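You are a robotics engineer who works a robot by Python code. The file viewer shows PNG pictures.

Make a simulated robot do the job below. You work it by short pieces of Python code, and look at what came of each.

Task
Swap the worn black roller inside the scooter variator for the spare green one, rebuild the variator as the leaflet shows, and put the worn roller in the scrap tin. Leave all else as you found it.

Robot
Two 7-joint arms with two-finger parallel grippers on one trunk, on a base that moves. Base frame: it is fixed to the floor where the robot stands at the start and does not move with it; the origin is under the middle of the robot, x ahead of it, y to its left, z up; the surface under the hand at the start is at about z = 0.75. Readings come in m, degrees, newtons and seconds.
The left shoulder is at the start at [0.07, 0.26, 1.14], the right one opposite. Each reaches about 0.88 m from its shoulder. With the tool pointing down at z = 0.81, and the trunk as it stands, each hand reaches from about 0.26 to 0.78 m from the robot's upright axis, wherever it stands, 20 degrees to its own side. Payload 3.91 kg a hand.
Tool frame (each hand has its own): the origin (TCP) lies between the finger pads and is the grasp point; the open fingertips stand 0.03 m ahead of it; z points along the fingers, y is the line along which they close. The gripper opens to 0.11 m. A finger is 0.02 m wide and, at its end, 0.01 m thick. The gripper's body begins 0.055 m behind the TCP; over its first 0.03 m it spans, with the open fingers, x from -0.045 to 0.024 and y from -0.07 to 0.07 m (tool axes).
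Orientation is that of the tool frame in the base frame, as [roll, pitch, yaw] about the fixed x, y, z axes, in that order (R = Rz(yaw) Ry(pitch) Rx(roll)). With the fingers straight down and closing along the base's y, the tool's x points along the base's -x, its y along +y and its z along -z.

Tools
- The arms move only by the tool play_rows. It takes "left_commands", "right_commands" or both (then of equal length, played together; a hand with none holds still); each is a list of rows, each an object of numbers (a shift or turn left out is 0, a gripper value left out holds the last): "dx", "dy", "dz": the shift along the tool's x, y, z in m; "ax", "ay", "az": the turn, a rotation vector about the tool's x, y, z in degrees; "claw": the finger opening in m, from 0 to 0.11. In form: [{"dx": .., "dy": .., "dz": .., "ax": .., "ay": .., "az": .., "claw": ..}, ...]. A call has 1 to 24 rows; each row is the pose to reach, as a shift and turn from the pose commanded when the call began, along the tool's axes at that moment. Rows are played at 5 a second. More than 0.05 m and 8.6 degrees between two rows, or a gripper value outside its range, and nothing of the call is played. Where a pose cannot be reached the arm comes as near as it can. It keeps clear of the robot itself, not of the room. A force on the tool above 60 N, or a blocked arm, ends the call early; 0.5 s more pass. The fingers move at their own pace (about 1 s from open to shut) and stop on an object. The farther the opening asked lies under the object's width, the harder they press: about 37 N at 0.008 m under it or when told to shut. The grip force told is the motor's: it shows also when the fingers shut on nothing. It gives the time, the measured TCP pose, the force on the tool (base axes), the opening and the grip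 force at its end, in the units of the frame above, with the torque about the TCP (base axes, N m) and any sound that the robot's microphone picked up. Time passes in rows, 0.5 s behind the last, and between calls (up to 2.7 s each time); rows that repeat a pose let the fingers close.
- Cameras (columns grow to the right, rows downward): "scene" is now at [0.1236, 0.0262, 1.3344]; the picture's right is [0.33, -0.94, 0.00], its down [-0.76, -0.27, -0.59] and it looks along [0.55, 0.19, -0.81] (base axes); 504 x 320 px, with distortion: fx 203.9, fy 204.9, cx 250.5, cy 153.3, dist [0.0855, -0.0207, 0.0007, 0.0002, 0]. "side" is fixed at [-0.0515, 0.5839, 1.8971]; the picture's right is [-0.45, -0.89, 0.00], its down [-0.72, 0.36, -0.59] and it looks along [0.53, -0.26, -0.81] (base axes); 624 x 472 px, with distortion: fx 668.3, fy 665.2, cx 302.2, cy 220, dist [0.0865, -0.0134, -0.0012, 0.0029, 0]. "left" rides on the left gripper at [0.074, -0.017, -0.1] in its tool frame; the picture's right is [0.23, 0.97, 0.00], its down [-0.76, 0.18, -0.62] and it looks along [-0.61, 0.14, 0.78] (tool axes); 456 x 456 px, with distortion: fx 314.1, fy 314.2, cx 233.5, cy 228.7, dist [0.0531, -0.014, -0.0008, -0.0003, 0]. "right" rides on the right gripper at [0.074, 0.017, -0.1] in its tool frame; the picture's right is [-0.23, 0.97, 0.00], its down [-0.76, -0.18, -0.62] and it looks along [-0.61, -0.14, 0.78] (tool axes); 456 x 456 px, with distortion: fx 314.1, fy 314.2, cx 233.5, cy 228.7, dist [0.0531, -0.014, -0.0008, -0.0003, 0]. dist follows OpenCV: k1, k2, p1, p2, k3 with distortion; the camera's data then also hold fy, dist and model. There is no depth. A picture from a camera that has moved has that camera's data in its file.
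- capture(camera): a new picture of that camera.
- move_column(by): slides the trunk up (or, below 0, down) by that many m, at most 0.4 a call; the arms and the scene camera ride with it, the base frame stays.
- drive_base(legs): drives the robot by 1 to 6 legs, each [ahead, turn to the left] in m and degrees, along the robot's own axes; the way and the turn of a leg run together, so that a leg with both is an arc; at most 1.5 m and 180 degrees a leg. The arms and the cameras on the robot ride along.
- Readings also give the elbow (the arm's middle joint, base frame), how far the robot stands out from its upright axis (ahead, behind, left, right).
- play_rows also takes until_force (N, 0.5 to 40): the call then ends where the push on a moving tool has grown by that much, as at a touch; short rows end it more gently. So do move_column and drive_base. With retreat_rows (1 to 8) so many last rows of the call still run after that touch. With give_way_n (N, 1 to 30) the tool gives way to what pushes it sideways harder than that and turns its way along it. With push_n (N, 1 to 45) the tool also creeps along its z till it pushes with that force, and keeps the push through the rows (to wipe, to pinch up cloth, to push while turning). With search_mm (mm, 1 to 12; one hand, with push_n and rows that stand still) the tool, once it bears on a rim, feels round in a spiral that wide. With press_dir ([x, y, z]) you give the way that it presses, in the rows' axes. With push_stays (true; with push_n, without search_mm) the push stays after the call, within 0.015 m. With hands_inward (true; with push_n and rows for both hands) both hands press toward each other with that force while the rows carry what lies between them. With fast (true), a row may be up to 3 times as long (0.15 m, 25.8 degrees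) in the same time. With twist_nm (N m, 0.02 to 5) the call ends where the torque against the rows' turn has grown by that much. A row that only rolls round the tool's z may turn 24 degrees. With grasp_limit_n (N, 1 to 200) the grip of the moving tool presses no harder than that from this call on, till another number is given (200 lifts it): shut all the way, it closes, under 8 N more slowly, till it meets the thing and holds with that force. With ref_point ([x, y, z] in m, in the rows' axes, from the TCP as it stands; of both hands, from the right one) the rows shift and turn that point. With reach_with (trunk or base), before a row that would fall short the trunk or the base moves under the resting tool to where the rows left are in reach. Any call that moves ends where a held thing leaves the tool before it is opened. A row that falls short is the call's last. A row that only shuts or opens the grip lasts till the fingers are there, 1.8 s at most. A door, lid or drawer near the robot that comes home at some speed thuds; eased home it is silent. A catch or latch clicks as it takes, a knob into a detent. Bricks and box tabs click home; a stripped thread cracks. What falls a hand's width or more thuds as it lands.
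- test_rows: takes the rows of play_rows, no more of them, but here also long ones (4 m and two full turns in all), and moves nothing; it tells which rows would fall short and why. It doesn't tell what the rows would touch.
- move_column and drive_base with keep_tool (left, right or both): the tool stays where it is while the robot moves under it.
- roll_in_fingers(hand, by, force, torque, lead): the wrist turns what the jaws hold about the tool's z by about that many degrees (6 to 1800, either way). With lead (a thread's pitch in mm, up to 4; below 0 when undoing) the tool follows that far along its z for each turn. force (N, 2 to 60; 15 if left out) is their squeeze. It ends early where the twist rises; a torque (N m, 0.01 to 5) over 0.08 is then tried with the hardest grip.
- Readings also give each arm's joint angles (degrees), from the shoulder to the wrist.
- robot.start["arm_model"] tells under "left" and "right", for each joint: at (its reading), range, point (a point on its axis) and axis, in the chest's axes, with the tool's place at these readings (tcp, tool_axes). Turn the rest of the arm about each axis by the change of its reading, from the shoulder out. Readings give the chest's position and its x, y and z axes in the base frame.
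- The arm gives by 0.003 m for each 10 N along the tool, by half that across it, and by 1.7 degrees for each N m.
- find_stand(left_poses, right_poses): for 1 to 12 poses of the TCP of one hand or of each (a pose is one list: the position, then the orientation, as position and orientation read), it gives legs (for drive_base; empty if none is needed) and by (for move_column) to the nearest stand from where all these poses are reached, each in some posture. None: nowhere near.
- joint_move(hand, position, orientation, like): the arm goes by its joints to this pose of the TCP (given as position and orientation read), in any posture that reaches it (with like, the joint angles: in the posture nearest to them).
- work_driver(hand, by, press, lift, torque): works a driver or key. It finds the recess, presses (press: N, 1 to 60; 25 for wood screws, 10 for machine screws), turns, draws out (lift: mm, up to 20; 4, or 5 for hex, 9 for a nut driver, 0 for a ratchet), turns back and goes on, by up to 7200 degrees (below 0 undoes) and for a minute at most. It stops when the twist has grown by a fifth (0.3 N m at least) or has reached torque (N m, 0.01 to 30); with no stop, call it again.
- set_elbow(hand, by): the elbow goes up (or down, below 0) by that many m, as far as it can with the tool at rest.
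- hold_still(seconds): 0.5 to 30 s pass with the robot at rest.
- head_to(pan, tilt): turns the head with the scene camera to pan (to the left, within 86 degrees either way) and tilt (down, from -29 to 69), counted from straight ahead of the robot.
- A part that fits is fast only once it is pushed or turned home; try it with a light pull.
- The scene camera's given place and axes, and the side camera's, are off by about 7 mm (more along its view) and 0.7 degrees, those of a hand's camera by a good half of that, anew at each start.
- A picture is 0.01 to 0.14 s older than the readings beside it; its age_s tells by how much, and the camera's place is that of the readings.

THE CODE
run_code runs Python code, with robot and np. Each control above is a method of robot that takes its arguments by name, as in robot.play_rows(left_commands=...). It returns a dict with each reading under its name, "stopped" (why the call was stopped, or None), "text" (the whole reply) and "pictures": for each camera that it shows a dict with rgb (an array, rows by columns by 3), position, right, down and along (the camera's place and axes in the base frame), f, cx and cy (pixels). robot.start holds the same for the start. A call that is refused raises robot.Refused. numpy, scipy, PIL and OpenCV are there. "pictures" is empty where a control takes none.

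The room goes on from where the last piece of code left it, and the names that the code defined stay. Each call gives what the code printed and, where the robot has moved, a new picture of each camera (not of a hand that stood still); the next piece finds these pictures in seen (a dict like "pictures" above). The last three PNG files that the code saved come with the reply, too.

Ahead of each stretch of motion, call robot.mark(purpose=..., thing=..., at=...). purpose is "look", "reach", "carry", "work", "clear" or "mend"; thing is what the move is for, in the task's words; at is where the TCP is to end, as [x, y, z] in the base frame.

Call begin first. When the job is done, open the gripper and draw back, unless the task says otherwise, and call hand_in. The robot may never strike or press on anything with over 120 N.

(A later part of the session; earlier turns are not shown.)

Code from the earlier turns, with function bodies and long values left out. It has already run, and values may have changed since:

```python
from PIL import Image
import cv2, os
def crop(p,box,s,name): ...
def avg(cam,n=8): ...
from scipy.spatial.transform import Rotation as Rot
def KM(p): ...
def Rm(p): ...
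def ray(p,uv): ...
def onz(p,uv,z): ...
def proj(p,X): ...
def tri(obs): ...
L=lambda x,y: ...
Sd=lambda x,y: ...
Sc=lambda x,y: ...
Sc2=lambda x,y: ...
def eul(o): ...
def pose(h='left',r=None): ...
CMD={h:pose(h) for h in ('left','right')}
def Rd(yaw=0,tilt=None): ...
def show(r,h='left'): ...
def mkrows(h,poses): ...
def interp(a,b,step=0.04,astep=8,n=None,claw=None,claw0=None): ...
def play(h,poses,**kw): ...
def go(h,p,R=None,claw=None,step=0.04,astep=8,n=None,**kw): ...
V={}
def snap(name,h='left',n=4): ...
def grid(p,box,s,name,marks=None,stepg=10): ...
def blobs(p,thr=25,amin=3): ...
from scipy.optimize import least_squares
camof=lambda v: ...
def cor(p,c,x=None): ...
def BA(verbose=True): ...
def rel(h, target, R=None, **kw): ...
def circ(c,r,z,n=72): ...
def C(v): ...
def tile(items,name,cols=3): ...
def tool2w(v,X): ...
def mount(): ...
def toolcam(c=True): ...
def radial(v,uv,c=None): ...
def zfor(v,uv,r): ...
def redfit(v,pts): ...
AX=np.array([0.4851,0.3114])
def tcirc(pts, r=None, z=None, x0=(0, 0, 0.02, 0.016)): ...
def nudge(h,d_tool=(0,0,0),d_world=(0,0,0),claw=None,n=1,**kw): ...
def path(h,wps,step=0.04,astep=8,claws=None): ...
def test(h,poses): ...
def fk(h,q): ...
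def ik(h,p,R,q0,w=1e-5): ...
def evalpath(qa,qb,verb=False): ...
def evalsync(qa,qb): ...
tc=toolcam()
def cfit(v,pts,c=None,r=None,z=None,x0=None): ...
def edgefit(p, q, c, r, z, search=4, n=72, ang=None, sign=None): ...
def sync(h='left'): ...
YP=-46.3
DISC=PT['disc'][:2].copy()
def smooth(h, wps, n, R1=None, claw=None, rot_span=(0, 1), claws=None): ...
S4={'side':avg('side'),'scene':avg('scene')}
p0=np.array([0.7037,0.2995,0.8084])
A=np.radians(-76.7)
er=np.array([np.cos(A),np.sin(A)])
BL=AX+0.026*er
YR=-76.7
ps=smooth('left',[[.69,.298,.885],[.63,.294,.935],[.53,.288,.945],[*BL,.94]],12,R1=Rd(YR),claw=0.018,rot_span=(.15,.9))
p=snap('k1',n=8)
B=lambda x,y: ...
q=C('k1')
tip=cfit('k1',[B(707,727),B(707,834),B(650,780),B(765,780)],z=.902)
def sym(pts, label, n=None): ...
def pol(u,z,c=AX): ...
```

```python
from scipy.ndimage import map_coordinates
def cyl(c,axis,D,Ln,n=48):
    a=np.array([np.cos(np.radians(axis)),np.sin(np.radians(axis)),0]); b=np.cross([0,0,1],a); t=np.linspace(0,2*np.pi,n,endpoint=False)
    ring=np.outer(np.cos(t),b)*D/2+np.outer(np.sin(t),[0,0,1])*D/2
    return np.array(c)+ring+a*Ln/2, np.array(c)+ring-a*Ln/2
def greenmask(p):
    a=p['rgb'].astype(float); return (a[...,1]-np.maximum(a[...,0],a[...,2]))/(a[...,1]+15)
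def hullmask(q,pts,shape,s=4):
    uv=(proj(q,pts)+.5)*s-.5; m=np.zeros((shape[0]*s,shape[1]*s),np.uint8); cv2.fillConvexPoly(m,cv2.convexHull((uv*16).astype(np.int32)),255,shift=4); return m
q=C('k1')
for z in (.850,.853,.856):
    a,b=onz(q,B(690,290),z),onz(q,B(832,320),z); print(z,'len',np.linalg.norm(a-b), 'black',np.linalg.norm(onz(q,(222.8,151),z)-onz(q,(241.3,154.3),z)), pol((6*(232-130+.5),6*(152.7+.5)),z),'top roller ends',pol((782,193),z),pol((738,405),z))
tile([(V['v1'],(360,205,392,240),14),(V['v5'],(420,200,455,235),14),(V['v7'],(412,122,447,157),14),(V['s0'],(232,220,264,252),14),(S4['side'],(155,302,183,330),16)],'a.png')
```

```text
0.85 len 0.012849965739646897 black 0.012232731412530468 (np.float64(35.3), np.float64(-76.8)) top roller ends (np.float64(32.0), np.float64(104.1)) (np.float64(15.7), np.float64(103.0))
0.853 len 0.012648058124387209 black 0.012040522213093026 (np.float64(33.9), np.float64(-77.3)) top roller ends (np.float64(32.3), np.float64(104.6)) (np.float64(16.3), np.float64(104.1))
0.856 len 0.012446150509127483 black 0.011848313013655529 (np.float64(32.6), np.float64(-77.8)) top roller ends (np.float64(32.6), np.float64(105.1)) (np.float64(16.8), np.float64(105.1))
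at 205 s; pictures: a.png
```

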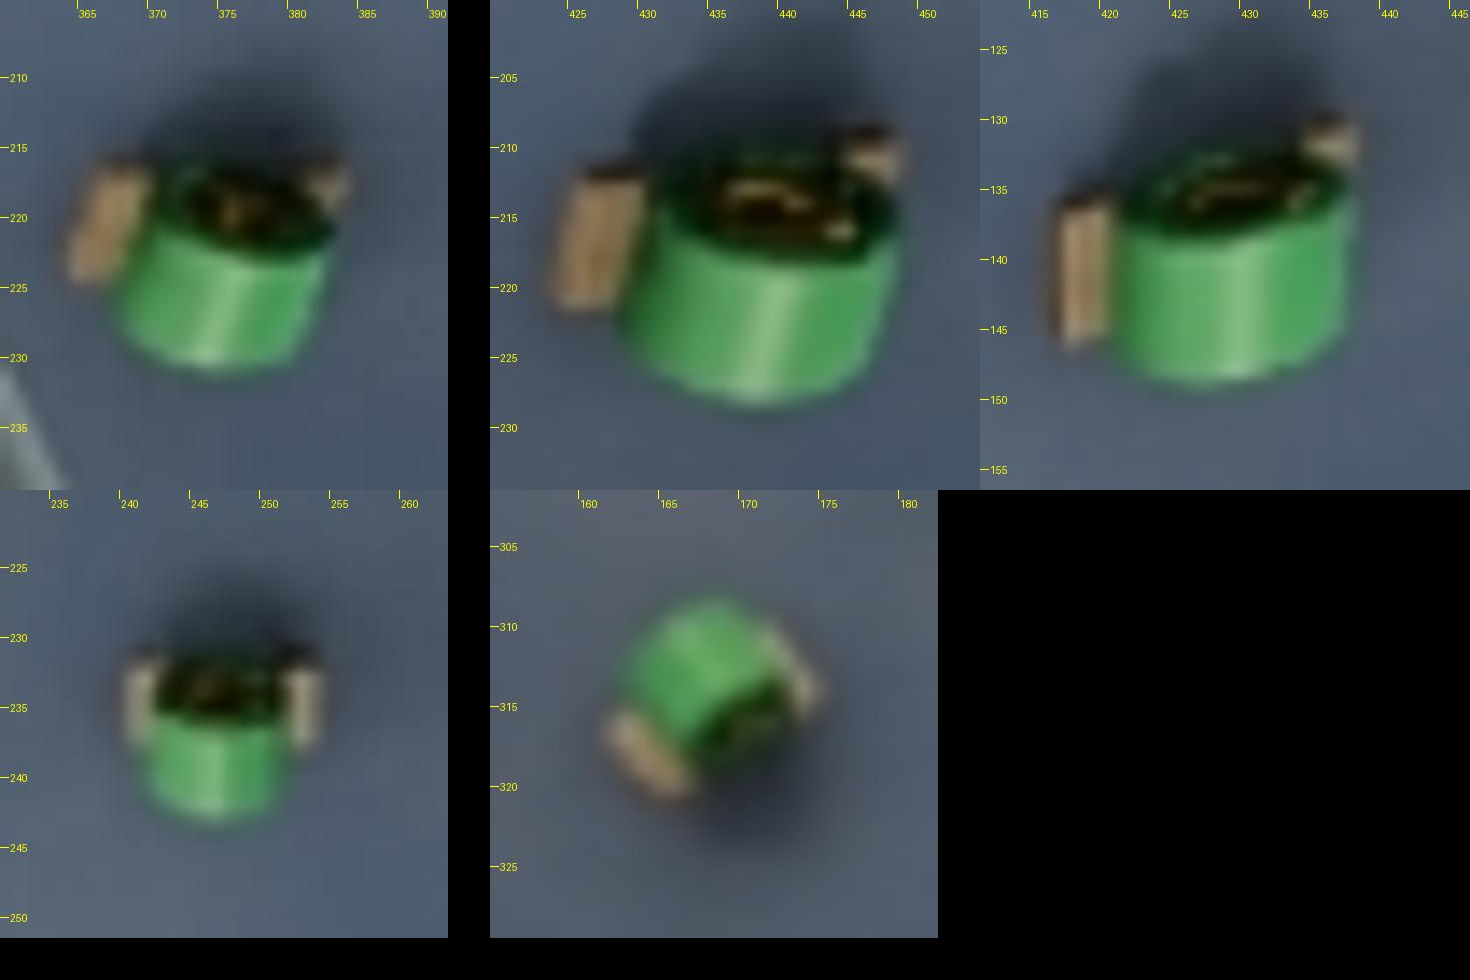

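```python
def rollerpts(ang,rr,z,tt=0,D=.016,Ln=.013,c=AX):
    e=np.array([np.cos(np.radians(ang)),np.sin(np.radians(ang))]); t=np.array([-e[1],e[0]])
    cc=np.r_[c+rr*e+tt*t,z]; return cyl(cc,ang+90,D,Ln)
marks=[]
for ang,rr in ((103.5,.0243),(43.5,.0275),(-16.5,.026),(-76.5,.0255),(-136.5,.0243),(163.5,.0243)):
    a,b=rollerpts(ang,rr,.851); P_=np.r_[a,b]; P_=P_[P_[:,2]>=.850]; marks+=list(proj(q,P_))
grid(V['k1'],(175,15,325,175),8,'a.png',marks=marks)
qs=cor(S4['side'],'side'); marks=[]
for ang,rr in ((103.5,.0243),(43.5,.0275),(-16.5,.026),(-76.5,.0255),(-136.5,.0243),(163.5,.0243)):
    a,b=rollerpts(ang,rr,.851); P_=np.r_[a,b][::2]; P_=P_[P_[:,2]>=.850]; marks+=list(proj(qs,P_))
marks+=list(proj(qs,circ(AX,.016,.8577,24)))+list(proj(qs,circ(AX,.05,.853,48)))
grid(S4['side'],(268,260,333,325),16,'b.png',marks=marks)
```

```text
at 205 s; pictures: a.png, b.png
```

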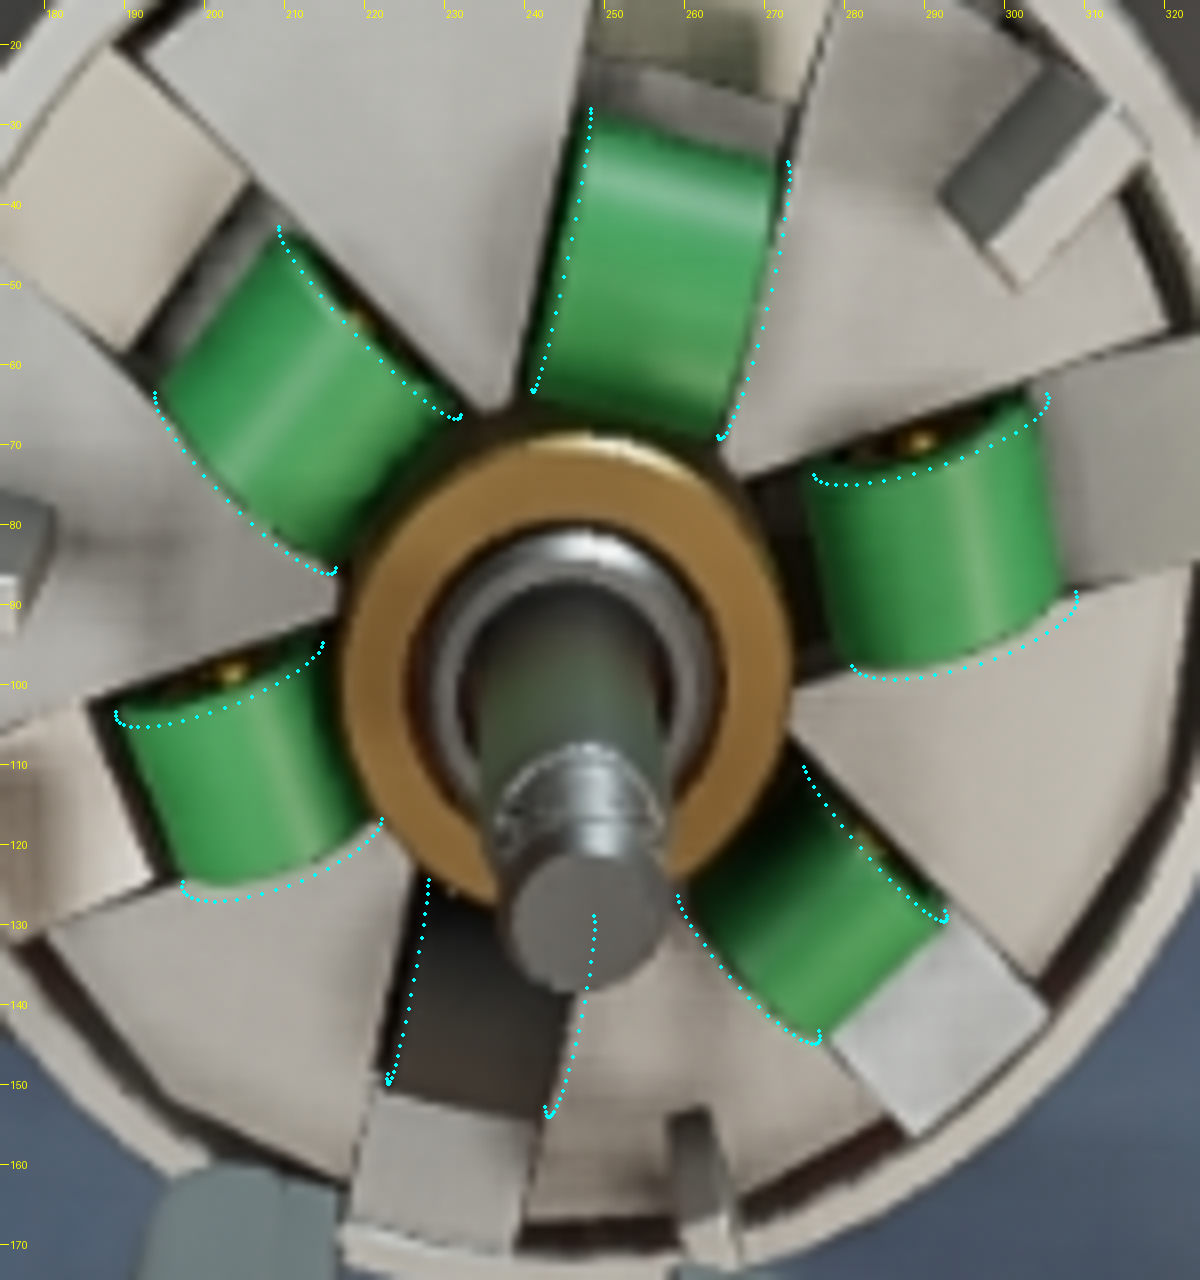

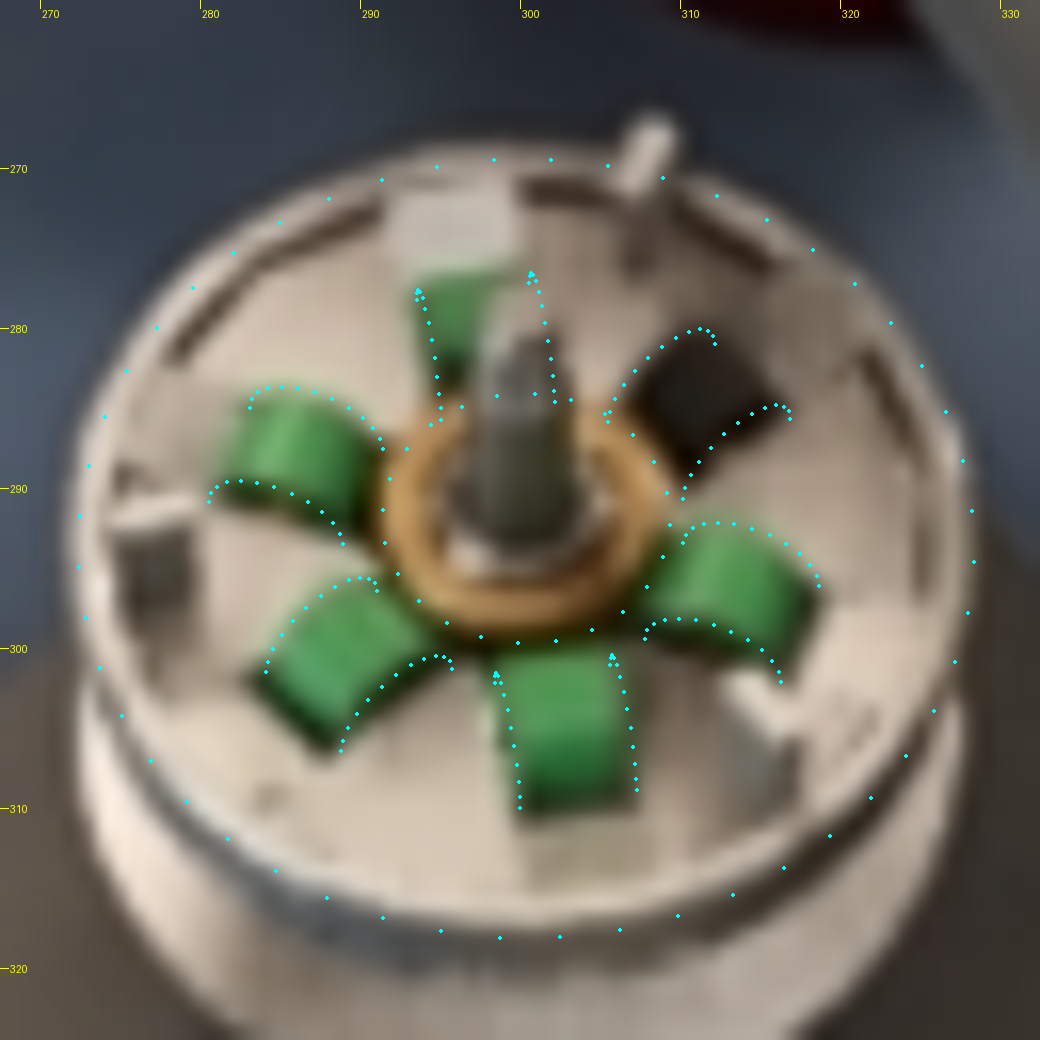

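```python
tile([(V['k1'],(145,150,235,285),7),(V['v2'],(275,170,395,305),7)],'a.png',cols=2)
def onx(p,uv,x):
    o,d=ray(p,uv); return o+d*(x-o[0])/d[0]
for n,u in (('inner tip',(216.3,163)),('padback tip',(209,161.5)),('outer tip',(197,161)),('outer 2',(193,168)),('step in',(189,190.5)),('step out',(178,191)),('upper',(172,222)),('upper2',(160,265)),('inner up',(207,283))):
    print(n,[ (onx(tc,u,x)[1:]*1000).round(1) for x in (.0095,.006)])
```

```text
inner tip [array([-10.8,  30.5]), array([-10.5,  37.5])]
padback tip [array([-14.3,  30.5]), array([-14.1,  37.5])]
outer tip [array([-19.7,  28.6]), array([-19.7,  35.5])]
outer 2 [array([-20.8,  21.4]), array([-20.9,  27.9])]
step in [array([-20.5,   2.9]), array([-20.7,   8.5])]
step out [array([-24.6,   1.1]), array([-24.9,   6.6])]
upper [array([-24. , -18.4]), array([-24.3, -13.9])]
upper2 [array([-24.3, -38.7]), array([-24.6, -35.3])]
inner up [array([-10.5, -42.8]), array([-10.1, -39.7])]
at 205 s; pictures: a.png
```

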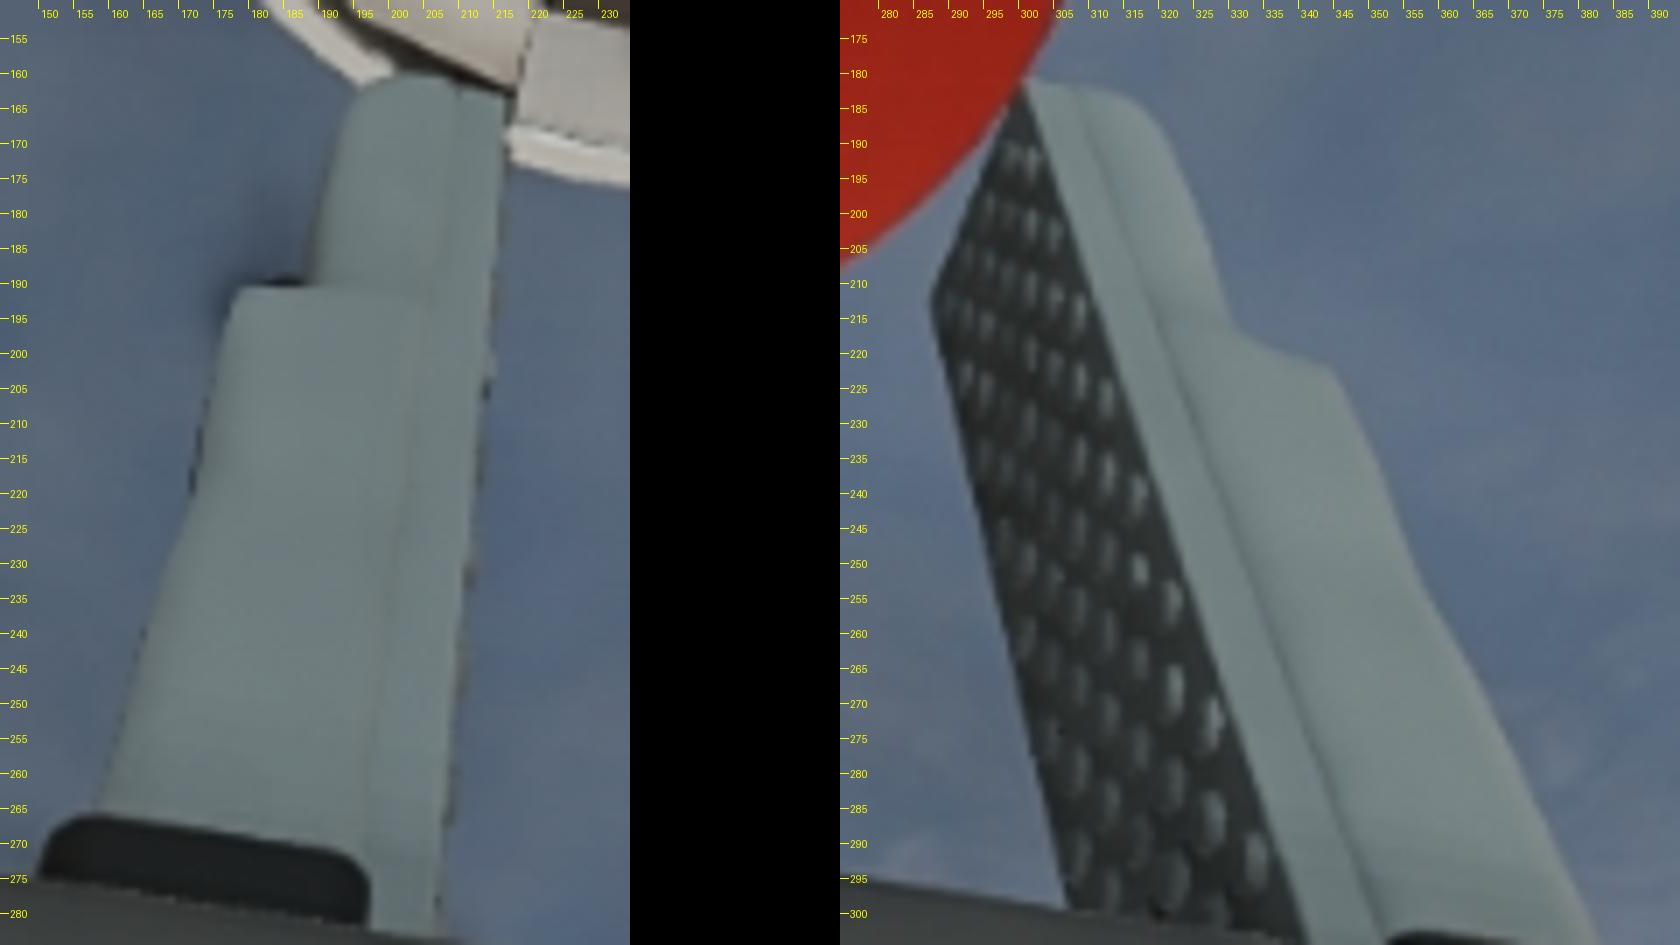

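```python
from PIL import ImageDraw
def ortho(p,q,c,ang,z,ur,vr,s=20,name=None,gridmm=5):
    # top view of plane z; picture down = radial u (along ang), right = tangential v; mm
    u=np.arange(ur[0],ur[1],1/s);v=np.arange(vr[0],vr[1],1/s);U,Vv=np.meshgrid(u,v,indexing='ij')
    e=np.array([np.cos(np.radians(ang)),np.sin(np.radians(ang))]);t=np.array([-e[1],e[0]])
    X=np.c_[c[0]+(U.ravel()*e[0]+Vv.ravel()*t[0])/1000,c[1]+(U.ravel()*e[1]+Vv.ravel()*t[1])/1000,np.full(U.size,z)]
    Y=(X-q['position'])@Rm(q); x=Y[:,0]/Y[:,2];y=Y[:,1]/Y[:,2];k1,k2,p1,p2,k3=q['dist'];r2=x*x+y*y;f=1+k1*r2+k2*r2*r2
    mx=(q['f']*(x*f+2*p1*x*y+p2*(r2+2*x*x))+q['cx']).reshape(U.shape).astype(np.float32);my=(q['fy']*(y*f+p1*(r2+2*y*y)+2*p2*x*y)+q['cy']).reshape(U.shape).astype(np.float32)
    im=Image.fromarray(cv2.remap(p['rgb'],mx,my,cv2.INTER_CUBIC)); d=ImageDraw.Draw(im)
    for a in range(int(np.ceil(ur[0]/gridmm))*gridmm,int(ur[1]),gridmm):
        d.text((2,(a-ur[0])*s-5),str(a),fill='yellow')
        for b in range(int(np.ceil(vr[0]/gridmm))*gridmm,int(vr[1]),gridmm):
            X_,Y_=(b-vr[0])*s,(a-ur[0])*s; d.ellipse([X_-1.2,Y_-1.2,X_+1.2,Y_+1.2],fill='cyan')
    for b in range(int(np.ceil(vr[0]/gridmm))*gridmm,int(vr[1]),gridmm): d.text(((b-vr[0])*s-5,2),str(b),fill='yellow')
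    if name: im.save(name)
    return im
ortho(V['k1'],C('k1'),AX,-76.5,.850,(-55,55),(-55,55),12,'a.png')
ortho(V['k1'],C('k1'),AX,-76.5,.850,(8,54),(-30,30),22,'b.png');
```

```text
at 205 s; pictures: a.png, b.png
```

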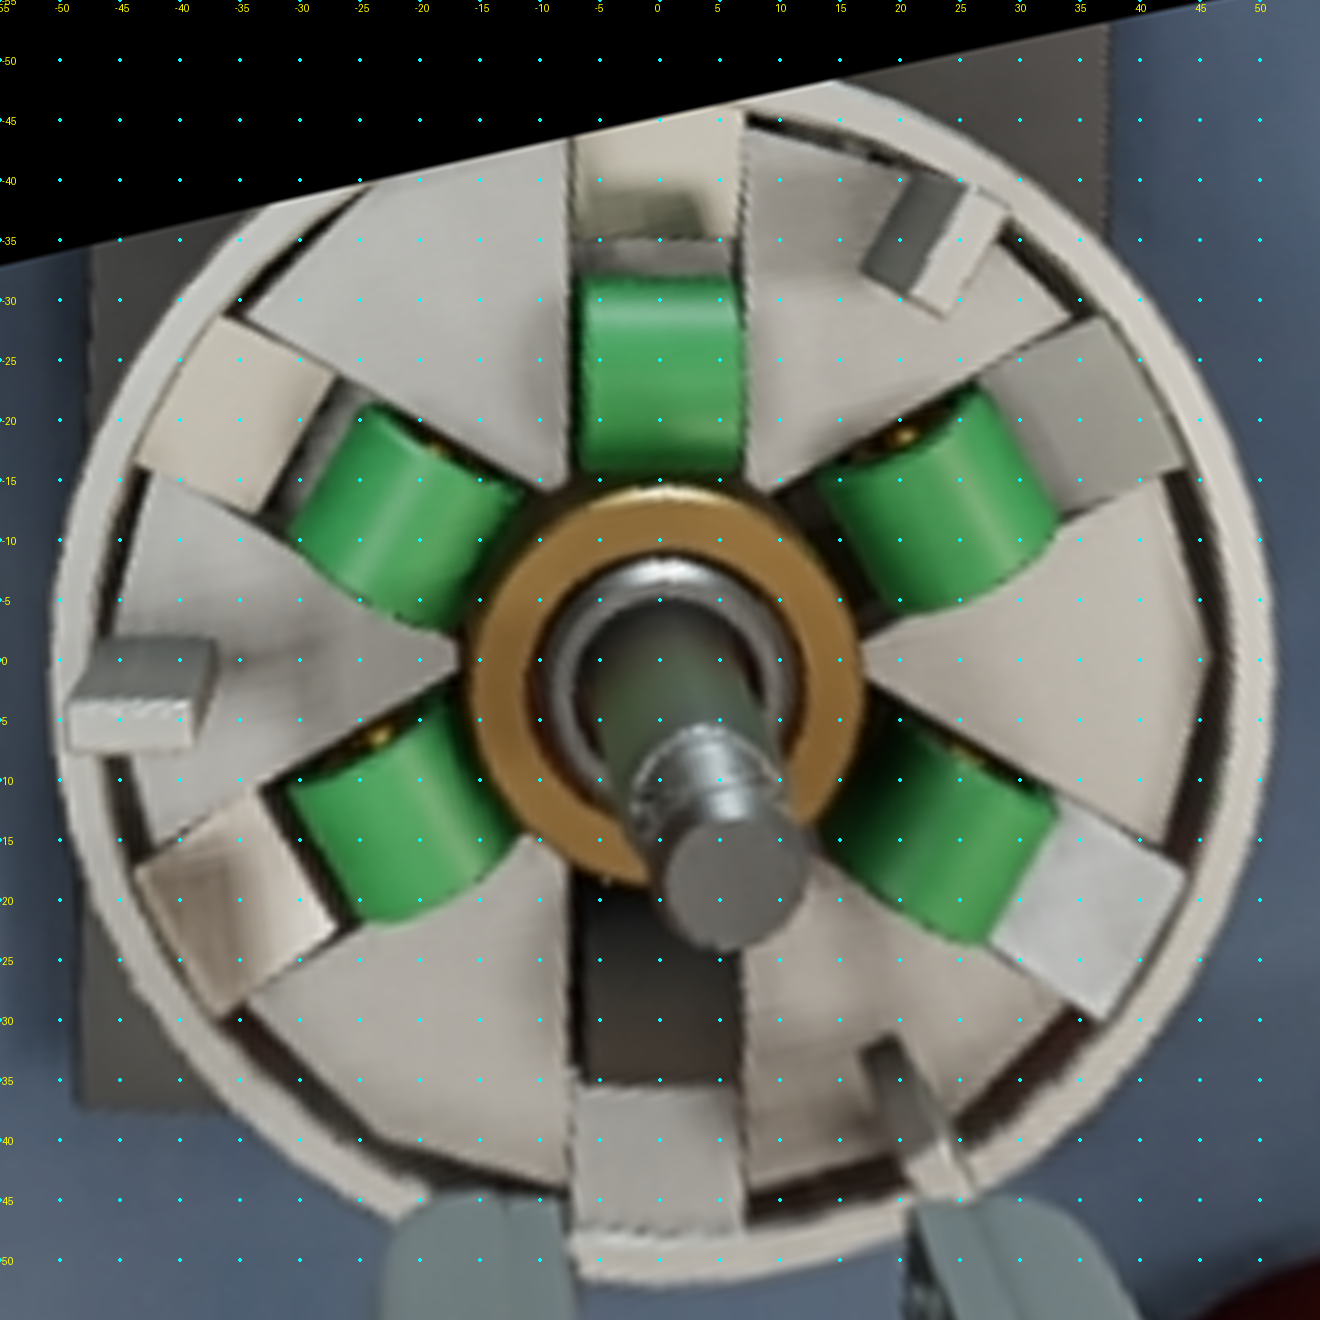

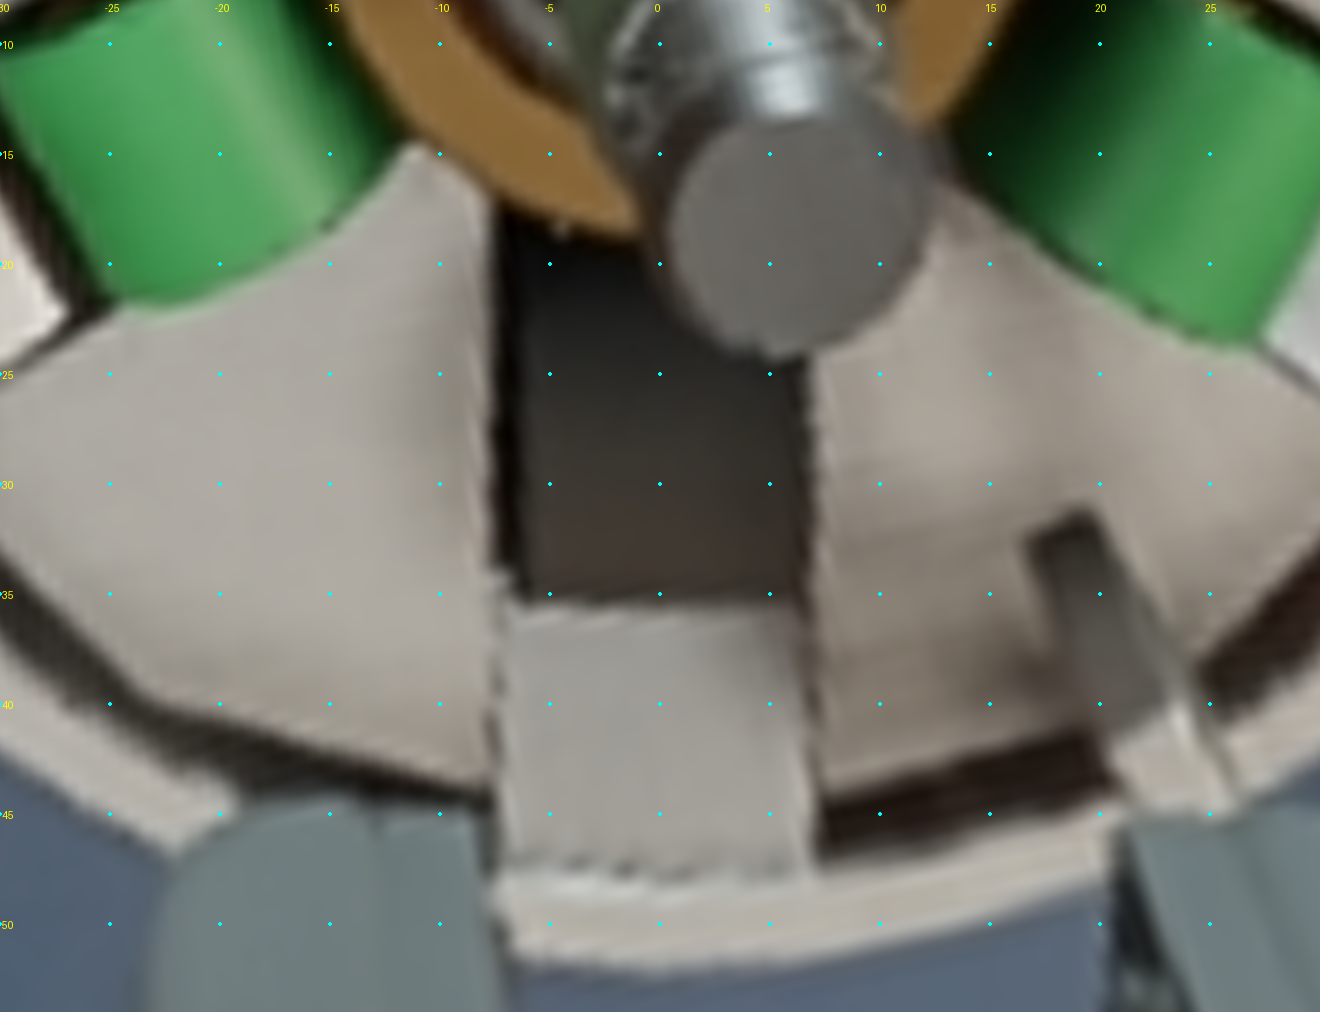

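```python
# model in mm, frame of the black track: u radial, v tangential, h above the wall top
def cylpts(ang,rr,hc=-0.3):
    e=np.array([np.cos(np.radians(ang)),np.sin(np.radians(ang)),0]);t=np.array([-e[1],e[0],0]);P_=[]
    for tt in np.linspace(-6.5,6.5,9):
        for a in np.linspace(0,np.pi,25): P_.append(e*(rr+8*np.cos(a))+t*tt+[0,0,hc+8*np.sin(a)])
    return np.array(P_)
def ribpts(ang):
    e=np.array([np.cos(np.radians(ang)),np.sin(np.radians(ang)),0]);t=np.array([-e[1],e[0],0])
    return np.array([e*rr+t*tt+[0,0,h] for rr in np.linspace(36.6,46,6) for tt in(-1.7,0,1.7) for h in np.linspace(0,24,25)])
def ringpts(r,hs,a0=-70,a1=70,n=57): return np.array([[r*np.cos(a),r*np.sin(a),h] for a in np.radians(np.linspace(a0,a1,n)) for h in hs])
def obstacles(rn1=26.,rn2=24.3):
    return {'n+':cylpts(60,rn1),'n-':cylpts(-60,rn2),'rib':ribpts(30),'bush':np.r_[ringpts(16.1,[0,4,7.8]),ringpts(13,[7.8]),ringpts(10,[8])],'shaft':ringpts(6,np.arange(8,54,3),-180,180,25),'rim':np.r_[ringpts(46.4,[3]),ringpts(50,[3])]}
def boxsdf(P_,lo,hi):
    d=np.maximum(lo-P_,P_-hi); return np.linalg.norm(np.maximum(d,0),axis=1)+np.minimum(d.max(1),0)
def handR(lean,roll,yaw):
    # columns: tool x (inward), tool y (+v), tool z (down); lean>0: the top leans outward
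    return (Rot.from_euler('z',yaw,degrees=True)*Rot.from_euler('x',roll,degrees=True)*Rot.from_euler('y',lean,degrees=True)).as_matrix()@np.diag([-1,1,-1.])
def evalgrip(x,O,rb,T=11.,W=10.):
    tip=np.array(x[:3]);M=handR(*x[3:6]);g=x[6];out={}
    def sd(P_):
        Q=(P_-tip)@M; Q=np.c_[Q[:,0],np.abs(Q[:,1]),Q[:,2]]
        return min(boxsdf(Q,np.array([-W,g/2,-28]),np.array([W,g/2+T,0])).min(),boxsdf(Q,np.array([-W-1,g/2,-85]),np.array([W+1,g/2+15.3,-28])).min())
    for k,P_ in O.items(): out[k]=sd(P_)
    out['black']=sd(cylpts(0,rb))
    cs=np.array([[a,b*c,0] for a in(-W,W) for b in(-1,1) for c in(g/2,g/2+T)])@M.T+tip; out['wall']=cs[:,2].min()
    uu,hh=np.meshgrid(np.arange(-8,8.1,.25),np.arange(0,8.1,.25)); m=uu**2+hh**2<=64; ar=[]
    for s in(-1,1):
        Q=(np.c_[rb+uu[m],np.full(m.sum(),6.5*s),hh[m]-.3]-tip)@M
        ar.append(np.minimum(np.minimum(np.minimum(W-np.abs(Q[:,0]),-Q[:,2]),8-np.hypot(uu[m],hh[m])),99).max())
    return out,min(ar)
from scipy.optimize import differential_evolution
def best(O,rb,bite,T=11.,fix=False):
    def f(x):
        o,b=evalgrip(x,O,rb,T); return -min(o.values())+3*max(0,bite-b)
    s=differential_evolution(f,[(5,40),(-4,4),(0,16),(-45,50),(-.01,.01) if fix else(-12,12),(-.01,.01) if fix else(-15,15),(13,22)],seed=1,maxiter=60,popsize=12,tol=1e-3,polish=False)
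    o,b=evalgrip(s.x,O,rb,T); print(rb,bite,T,s.x.round(1),{k:round(float(v),1) for k,v in o.items()},round(b,2))
import time;t0=time.time()
best(obstacles(),26.8,1.2,fix=True); print(time.time()-t0)
best(obstacles(),26.8,1.2)
best(obstacles(),24.3,1.2,fix=True)
```

```text
26.8 1.2 11.0 [ 30.2  -0.7   7.3 -28.6   0.   -0.   13.6] {'n+': 1.1, 'n-': 0.4, 'rib': -0.3, 'bush': 3.1, 'shaft': 0.2, 'rim': 9.5, 'black': -0.3, 'wall': 2.5} 1.47
17.87928533554077
26.8 1.2 11.0 [ 31.8  -1.2   9.7 -36.4   4.7  -7.1  13.9] {'n+': 4.6, 'n-': 0.3, 'rib': 0.0, 'bush': 3.7, 'shaft': 0.2, 'rim': 11.0, 'black': -0.0, 'wall': 2.3} 1.27
24.3 1.2 11.0 [15.6  0.3  8.  18.7 -0.  -0.  13.4] {'n+': -0.0, 'n-': -0.1, 'rib': 0.3, 'bush': 0.5, 'shaft': 2.9, 'rim': 15.4, 'black': -0.1, 'wall': 4.8} 1.25
at 205 s; pictures: none, as the robot has not moved
```

```python
A=np.radians(-76.5); er=np.array([np.cos(A),np.sin(A)]); et=np.array([-np.sin(A),np.cos(A)])
def uvh(u,v,h): return np.r_[AX+er*u/1000+et*v/1000,0.8813+h/1000]
def touvh(p): d=np.array(p[:2])-AX; return np.round([d@er*1000,d@et*1000,(p[2]-.8813)*1000],1)
YR=-80.5
def fingers_world(p,R,g,T=.010,z=.0313):
    out=[]
    for s in(-1,1):
        c=np.array([[-.01,s*g/2,z],[.01,s*g/2,z],[.01,s*(g/2+T),z],[-.01,s*(g/2+T),z]]); out.append(p+R.apply(c))
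    return out
def camfromtool(v):
    # camera pose from the tool reading and the fitted mount
    q=dict(V[v]); q['position']=V[v]['tp']+V[v]['tR'].apply(tc['position']); M=V[v]['tR'].as_matrix()@Rm(tc); q['right'],q['down'],q['along']=M.T; return q
def showgrip(v,name='a.png',ur=(-52,54),vr=(-52,52),s=12):
    q=camfromtool(v); im=ortho(V[v],q,AX,-76.5,.850,ur,vr,s); d=ImageDraw.Draw(im)
    for c in fingers_world(V[v]['tp'],V[v]['tR'],V[v]['gap']):
        P_=[(((x[:2]-AX)@et*1000-vr[0])*s,((x[:2]-AX)@er*1000-ur[0])*s) for x in c]; d.line(P_+[P_[0]],fill='red')
    im.save(name); print('tool at',touvh(V[v]['tp']),'cmd',touvh(CMD['left'][0]))
ps=smooth('left',[uvh(31,-2.0,29)],5,R1=Rd(YR),claw=0.0148)
r=play('left',ps)
p=snap('k2',n=8); showgrip('k2')
```

```text
t 206.3 stop None | left [0.4913, 0.2828, 0.9094] [-179.8, 0.1, 99.4] F [0.2, -0.3, -0.7] T [-0.02, -0.03, -0.03] gap 0.0146 grip 0.1 J [112.5, 38.0, -119.0, 112.4, -69.7, 11.0, 81.3]
tool at [29.3 -0.6 28.1] cmd [31. -2. 29.]
at 206 s; pictures: scene, left, side, a.png
```

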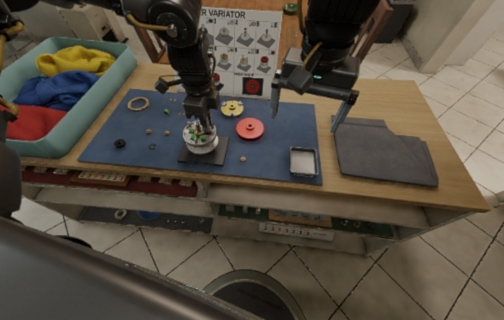

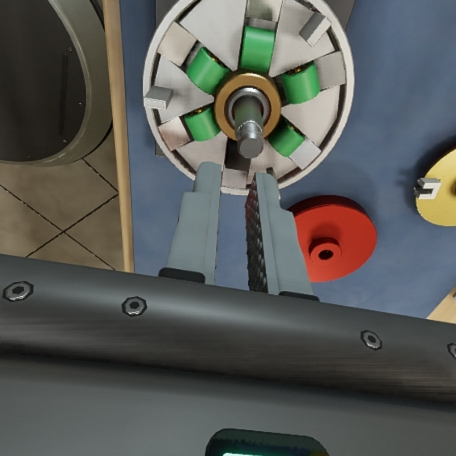

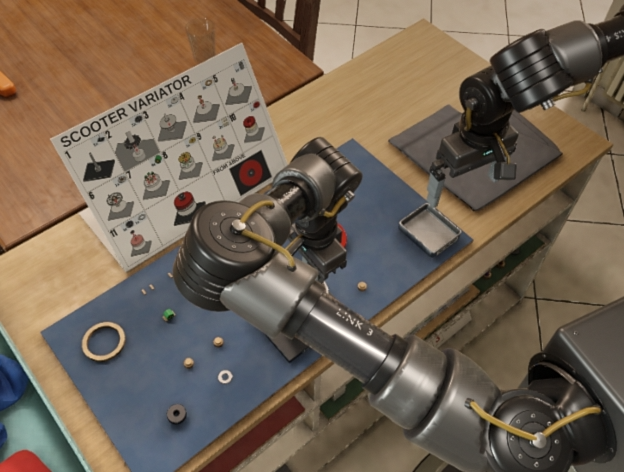

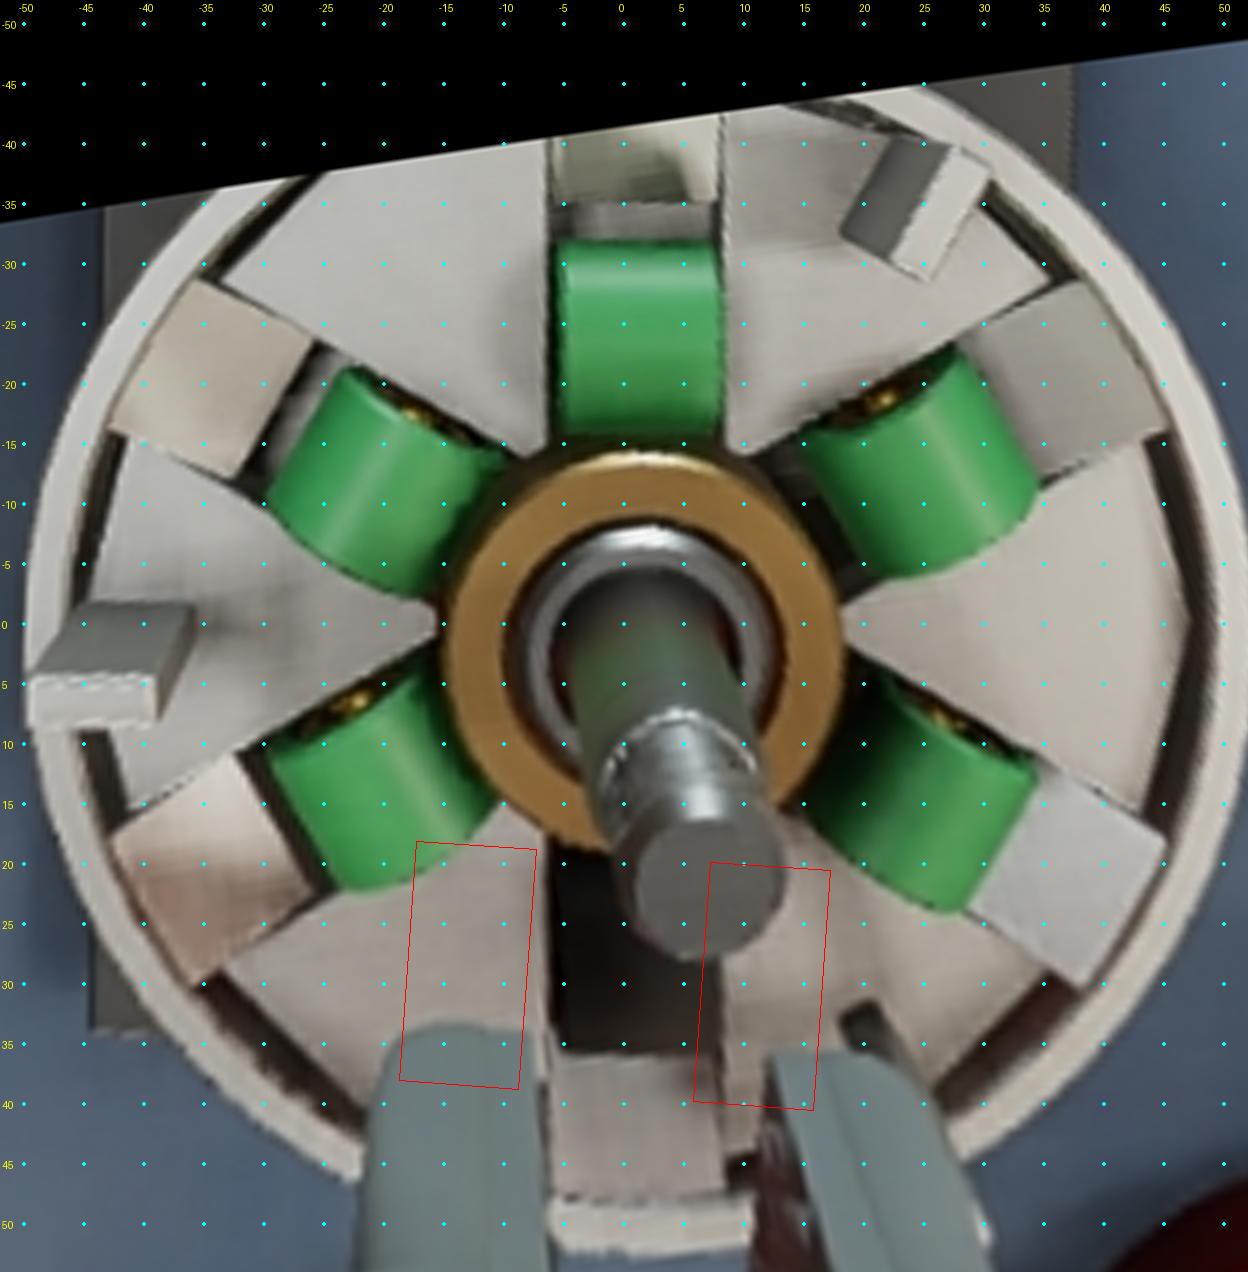

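```python
r=go('left',uvh(31.6,-2.0,11.3),step=0.004,until_force=2.5)
p=snap('k3',n=8); showgrip('k3')
```

```text
t 207.7 stop None | left [0.49, 0.2822, 0.8923] [-179.8, 0.1, 99.4] F [-0.5, -0.1, 0.6] T [-0.01, 0.01, 0.02] gap 0.0146 grip 0.0 J [111.3, 37.5, -120.7, 112.4, -67.6, 9.3, 81.6]
tool at [29.5 -2.1 11. ] cmd [31.6 -2.  11.3]
at 208 s; pictures: scene, left, side, a.png
```

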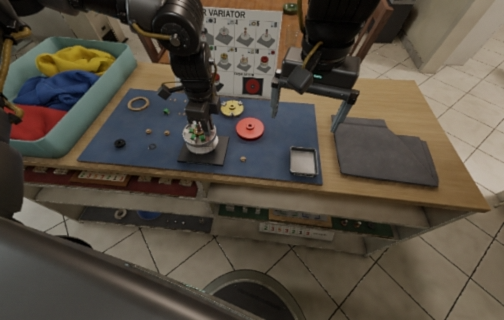

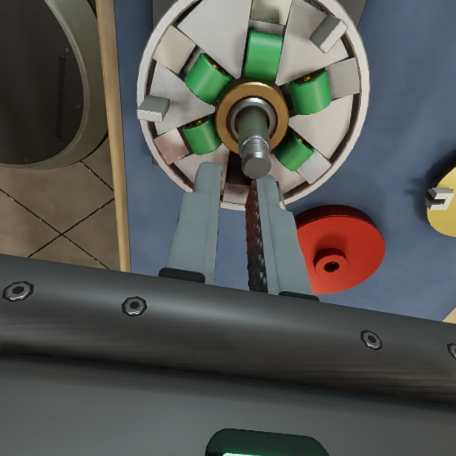

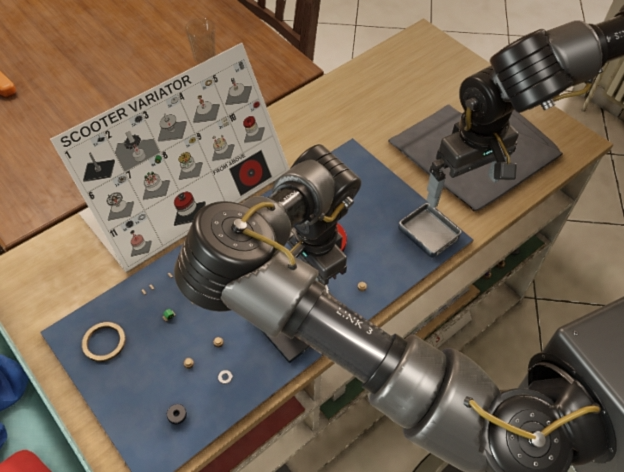

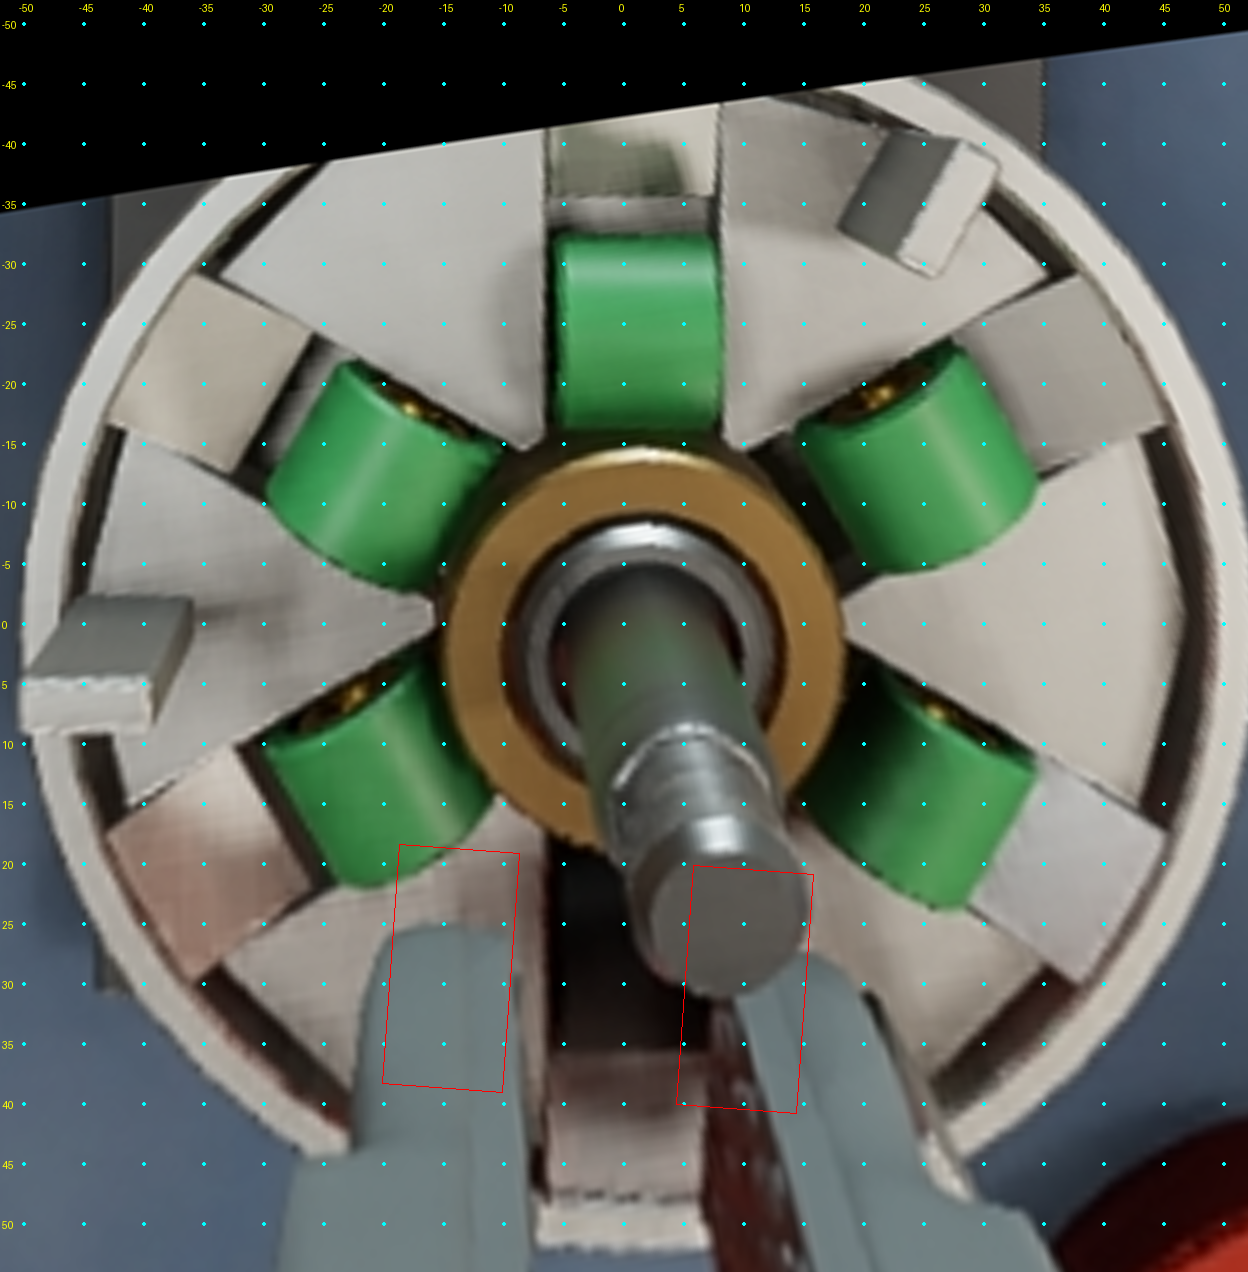

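```python
r=go('left',uvh(32.8,0.4,9.8),n=2)
p=snap('k4',n=8); showgrip('k4')
```

```text
t 208.5 stop None | left [0.4931, 0.2812, 0.8904] [-179.8, 0.3, 99.3] F [-0.4, 0.5, 0.2] T [0.0, 0.01, 0.03] gap 0.0145 grip 0.0 J [110.9, 37.2, -120.8, 111.6, -67.5, 9.3, 81.0]
tool at [31.2  0.7  9.1] cmd [32.8  0.4  9.8]
at 209 s; pictures: scene, side, a.png
```

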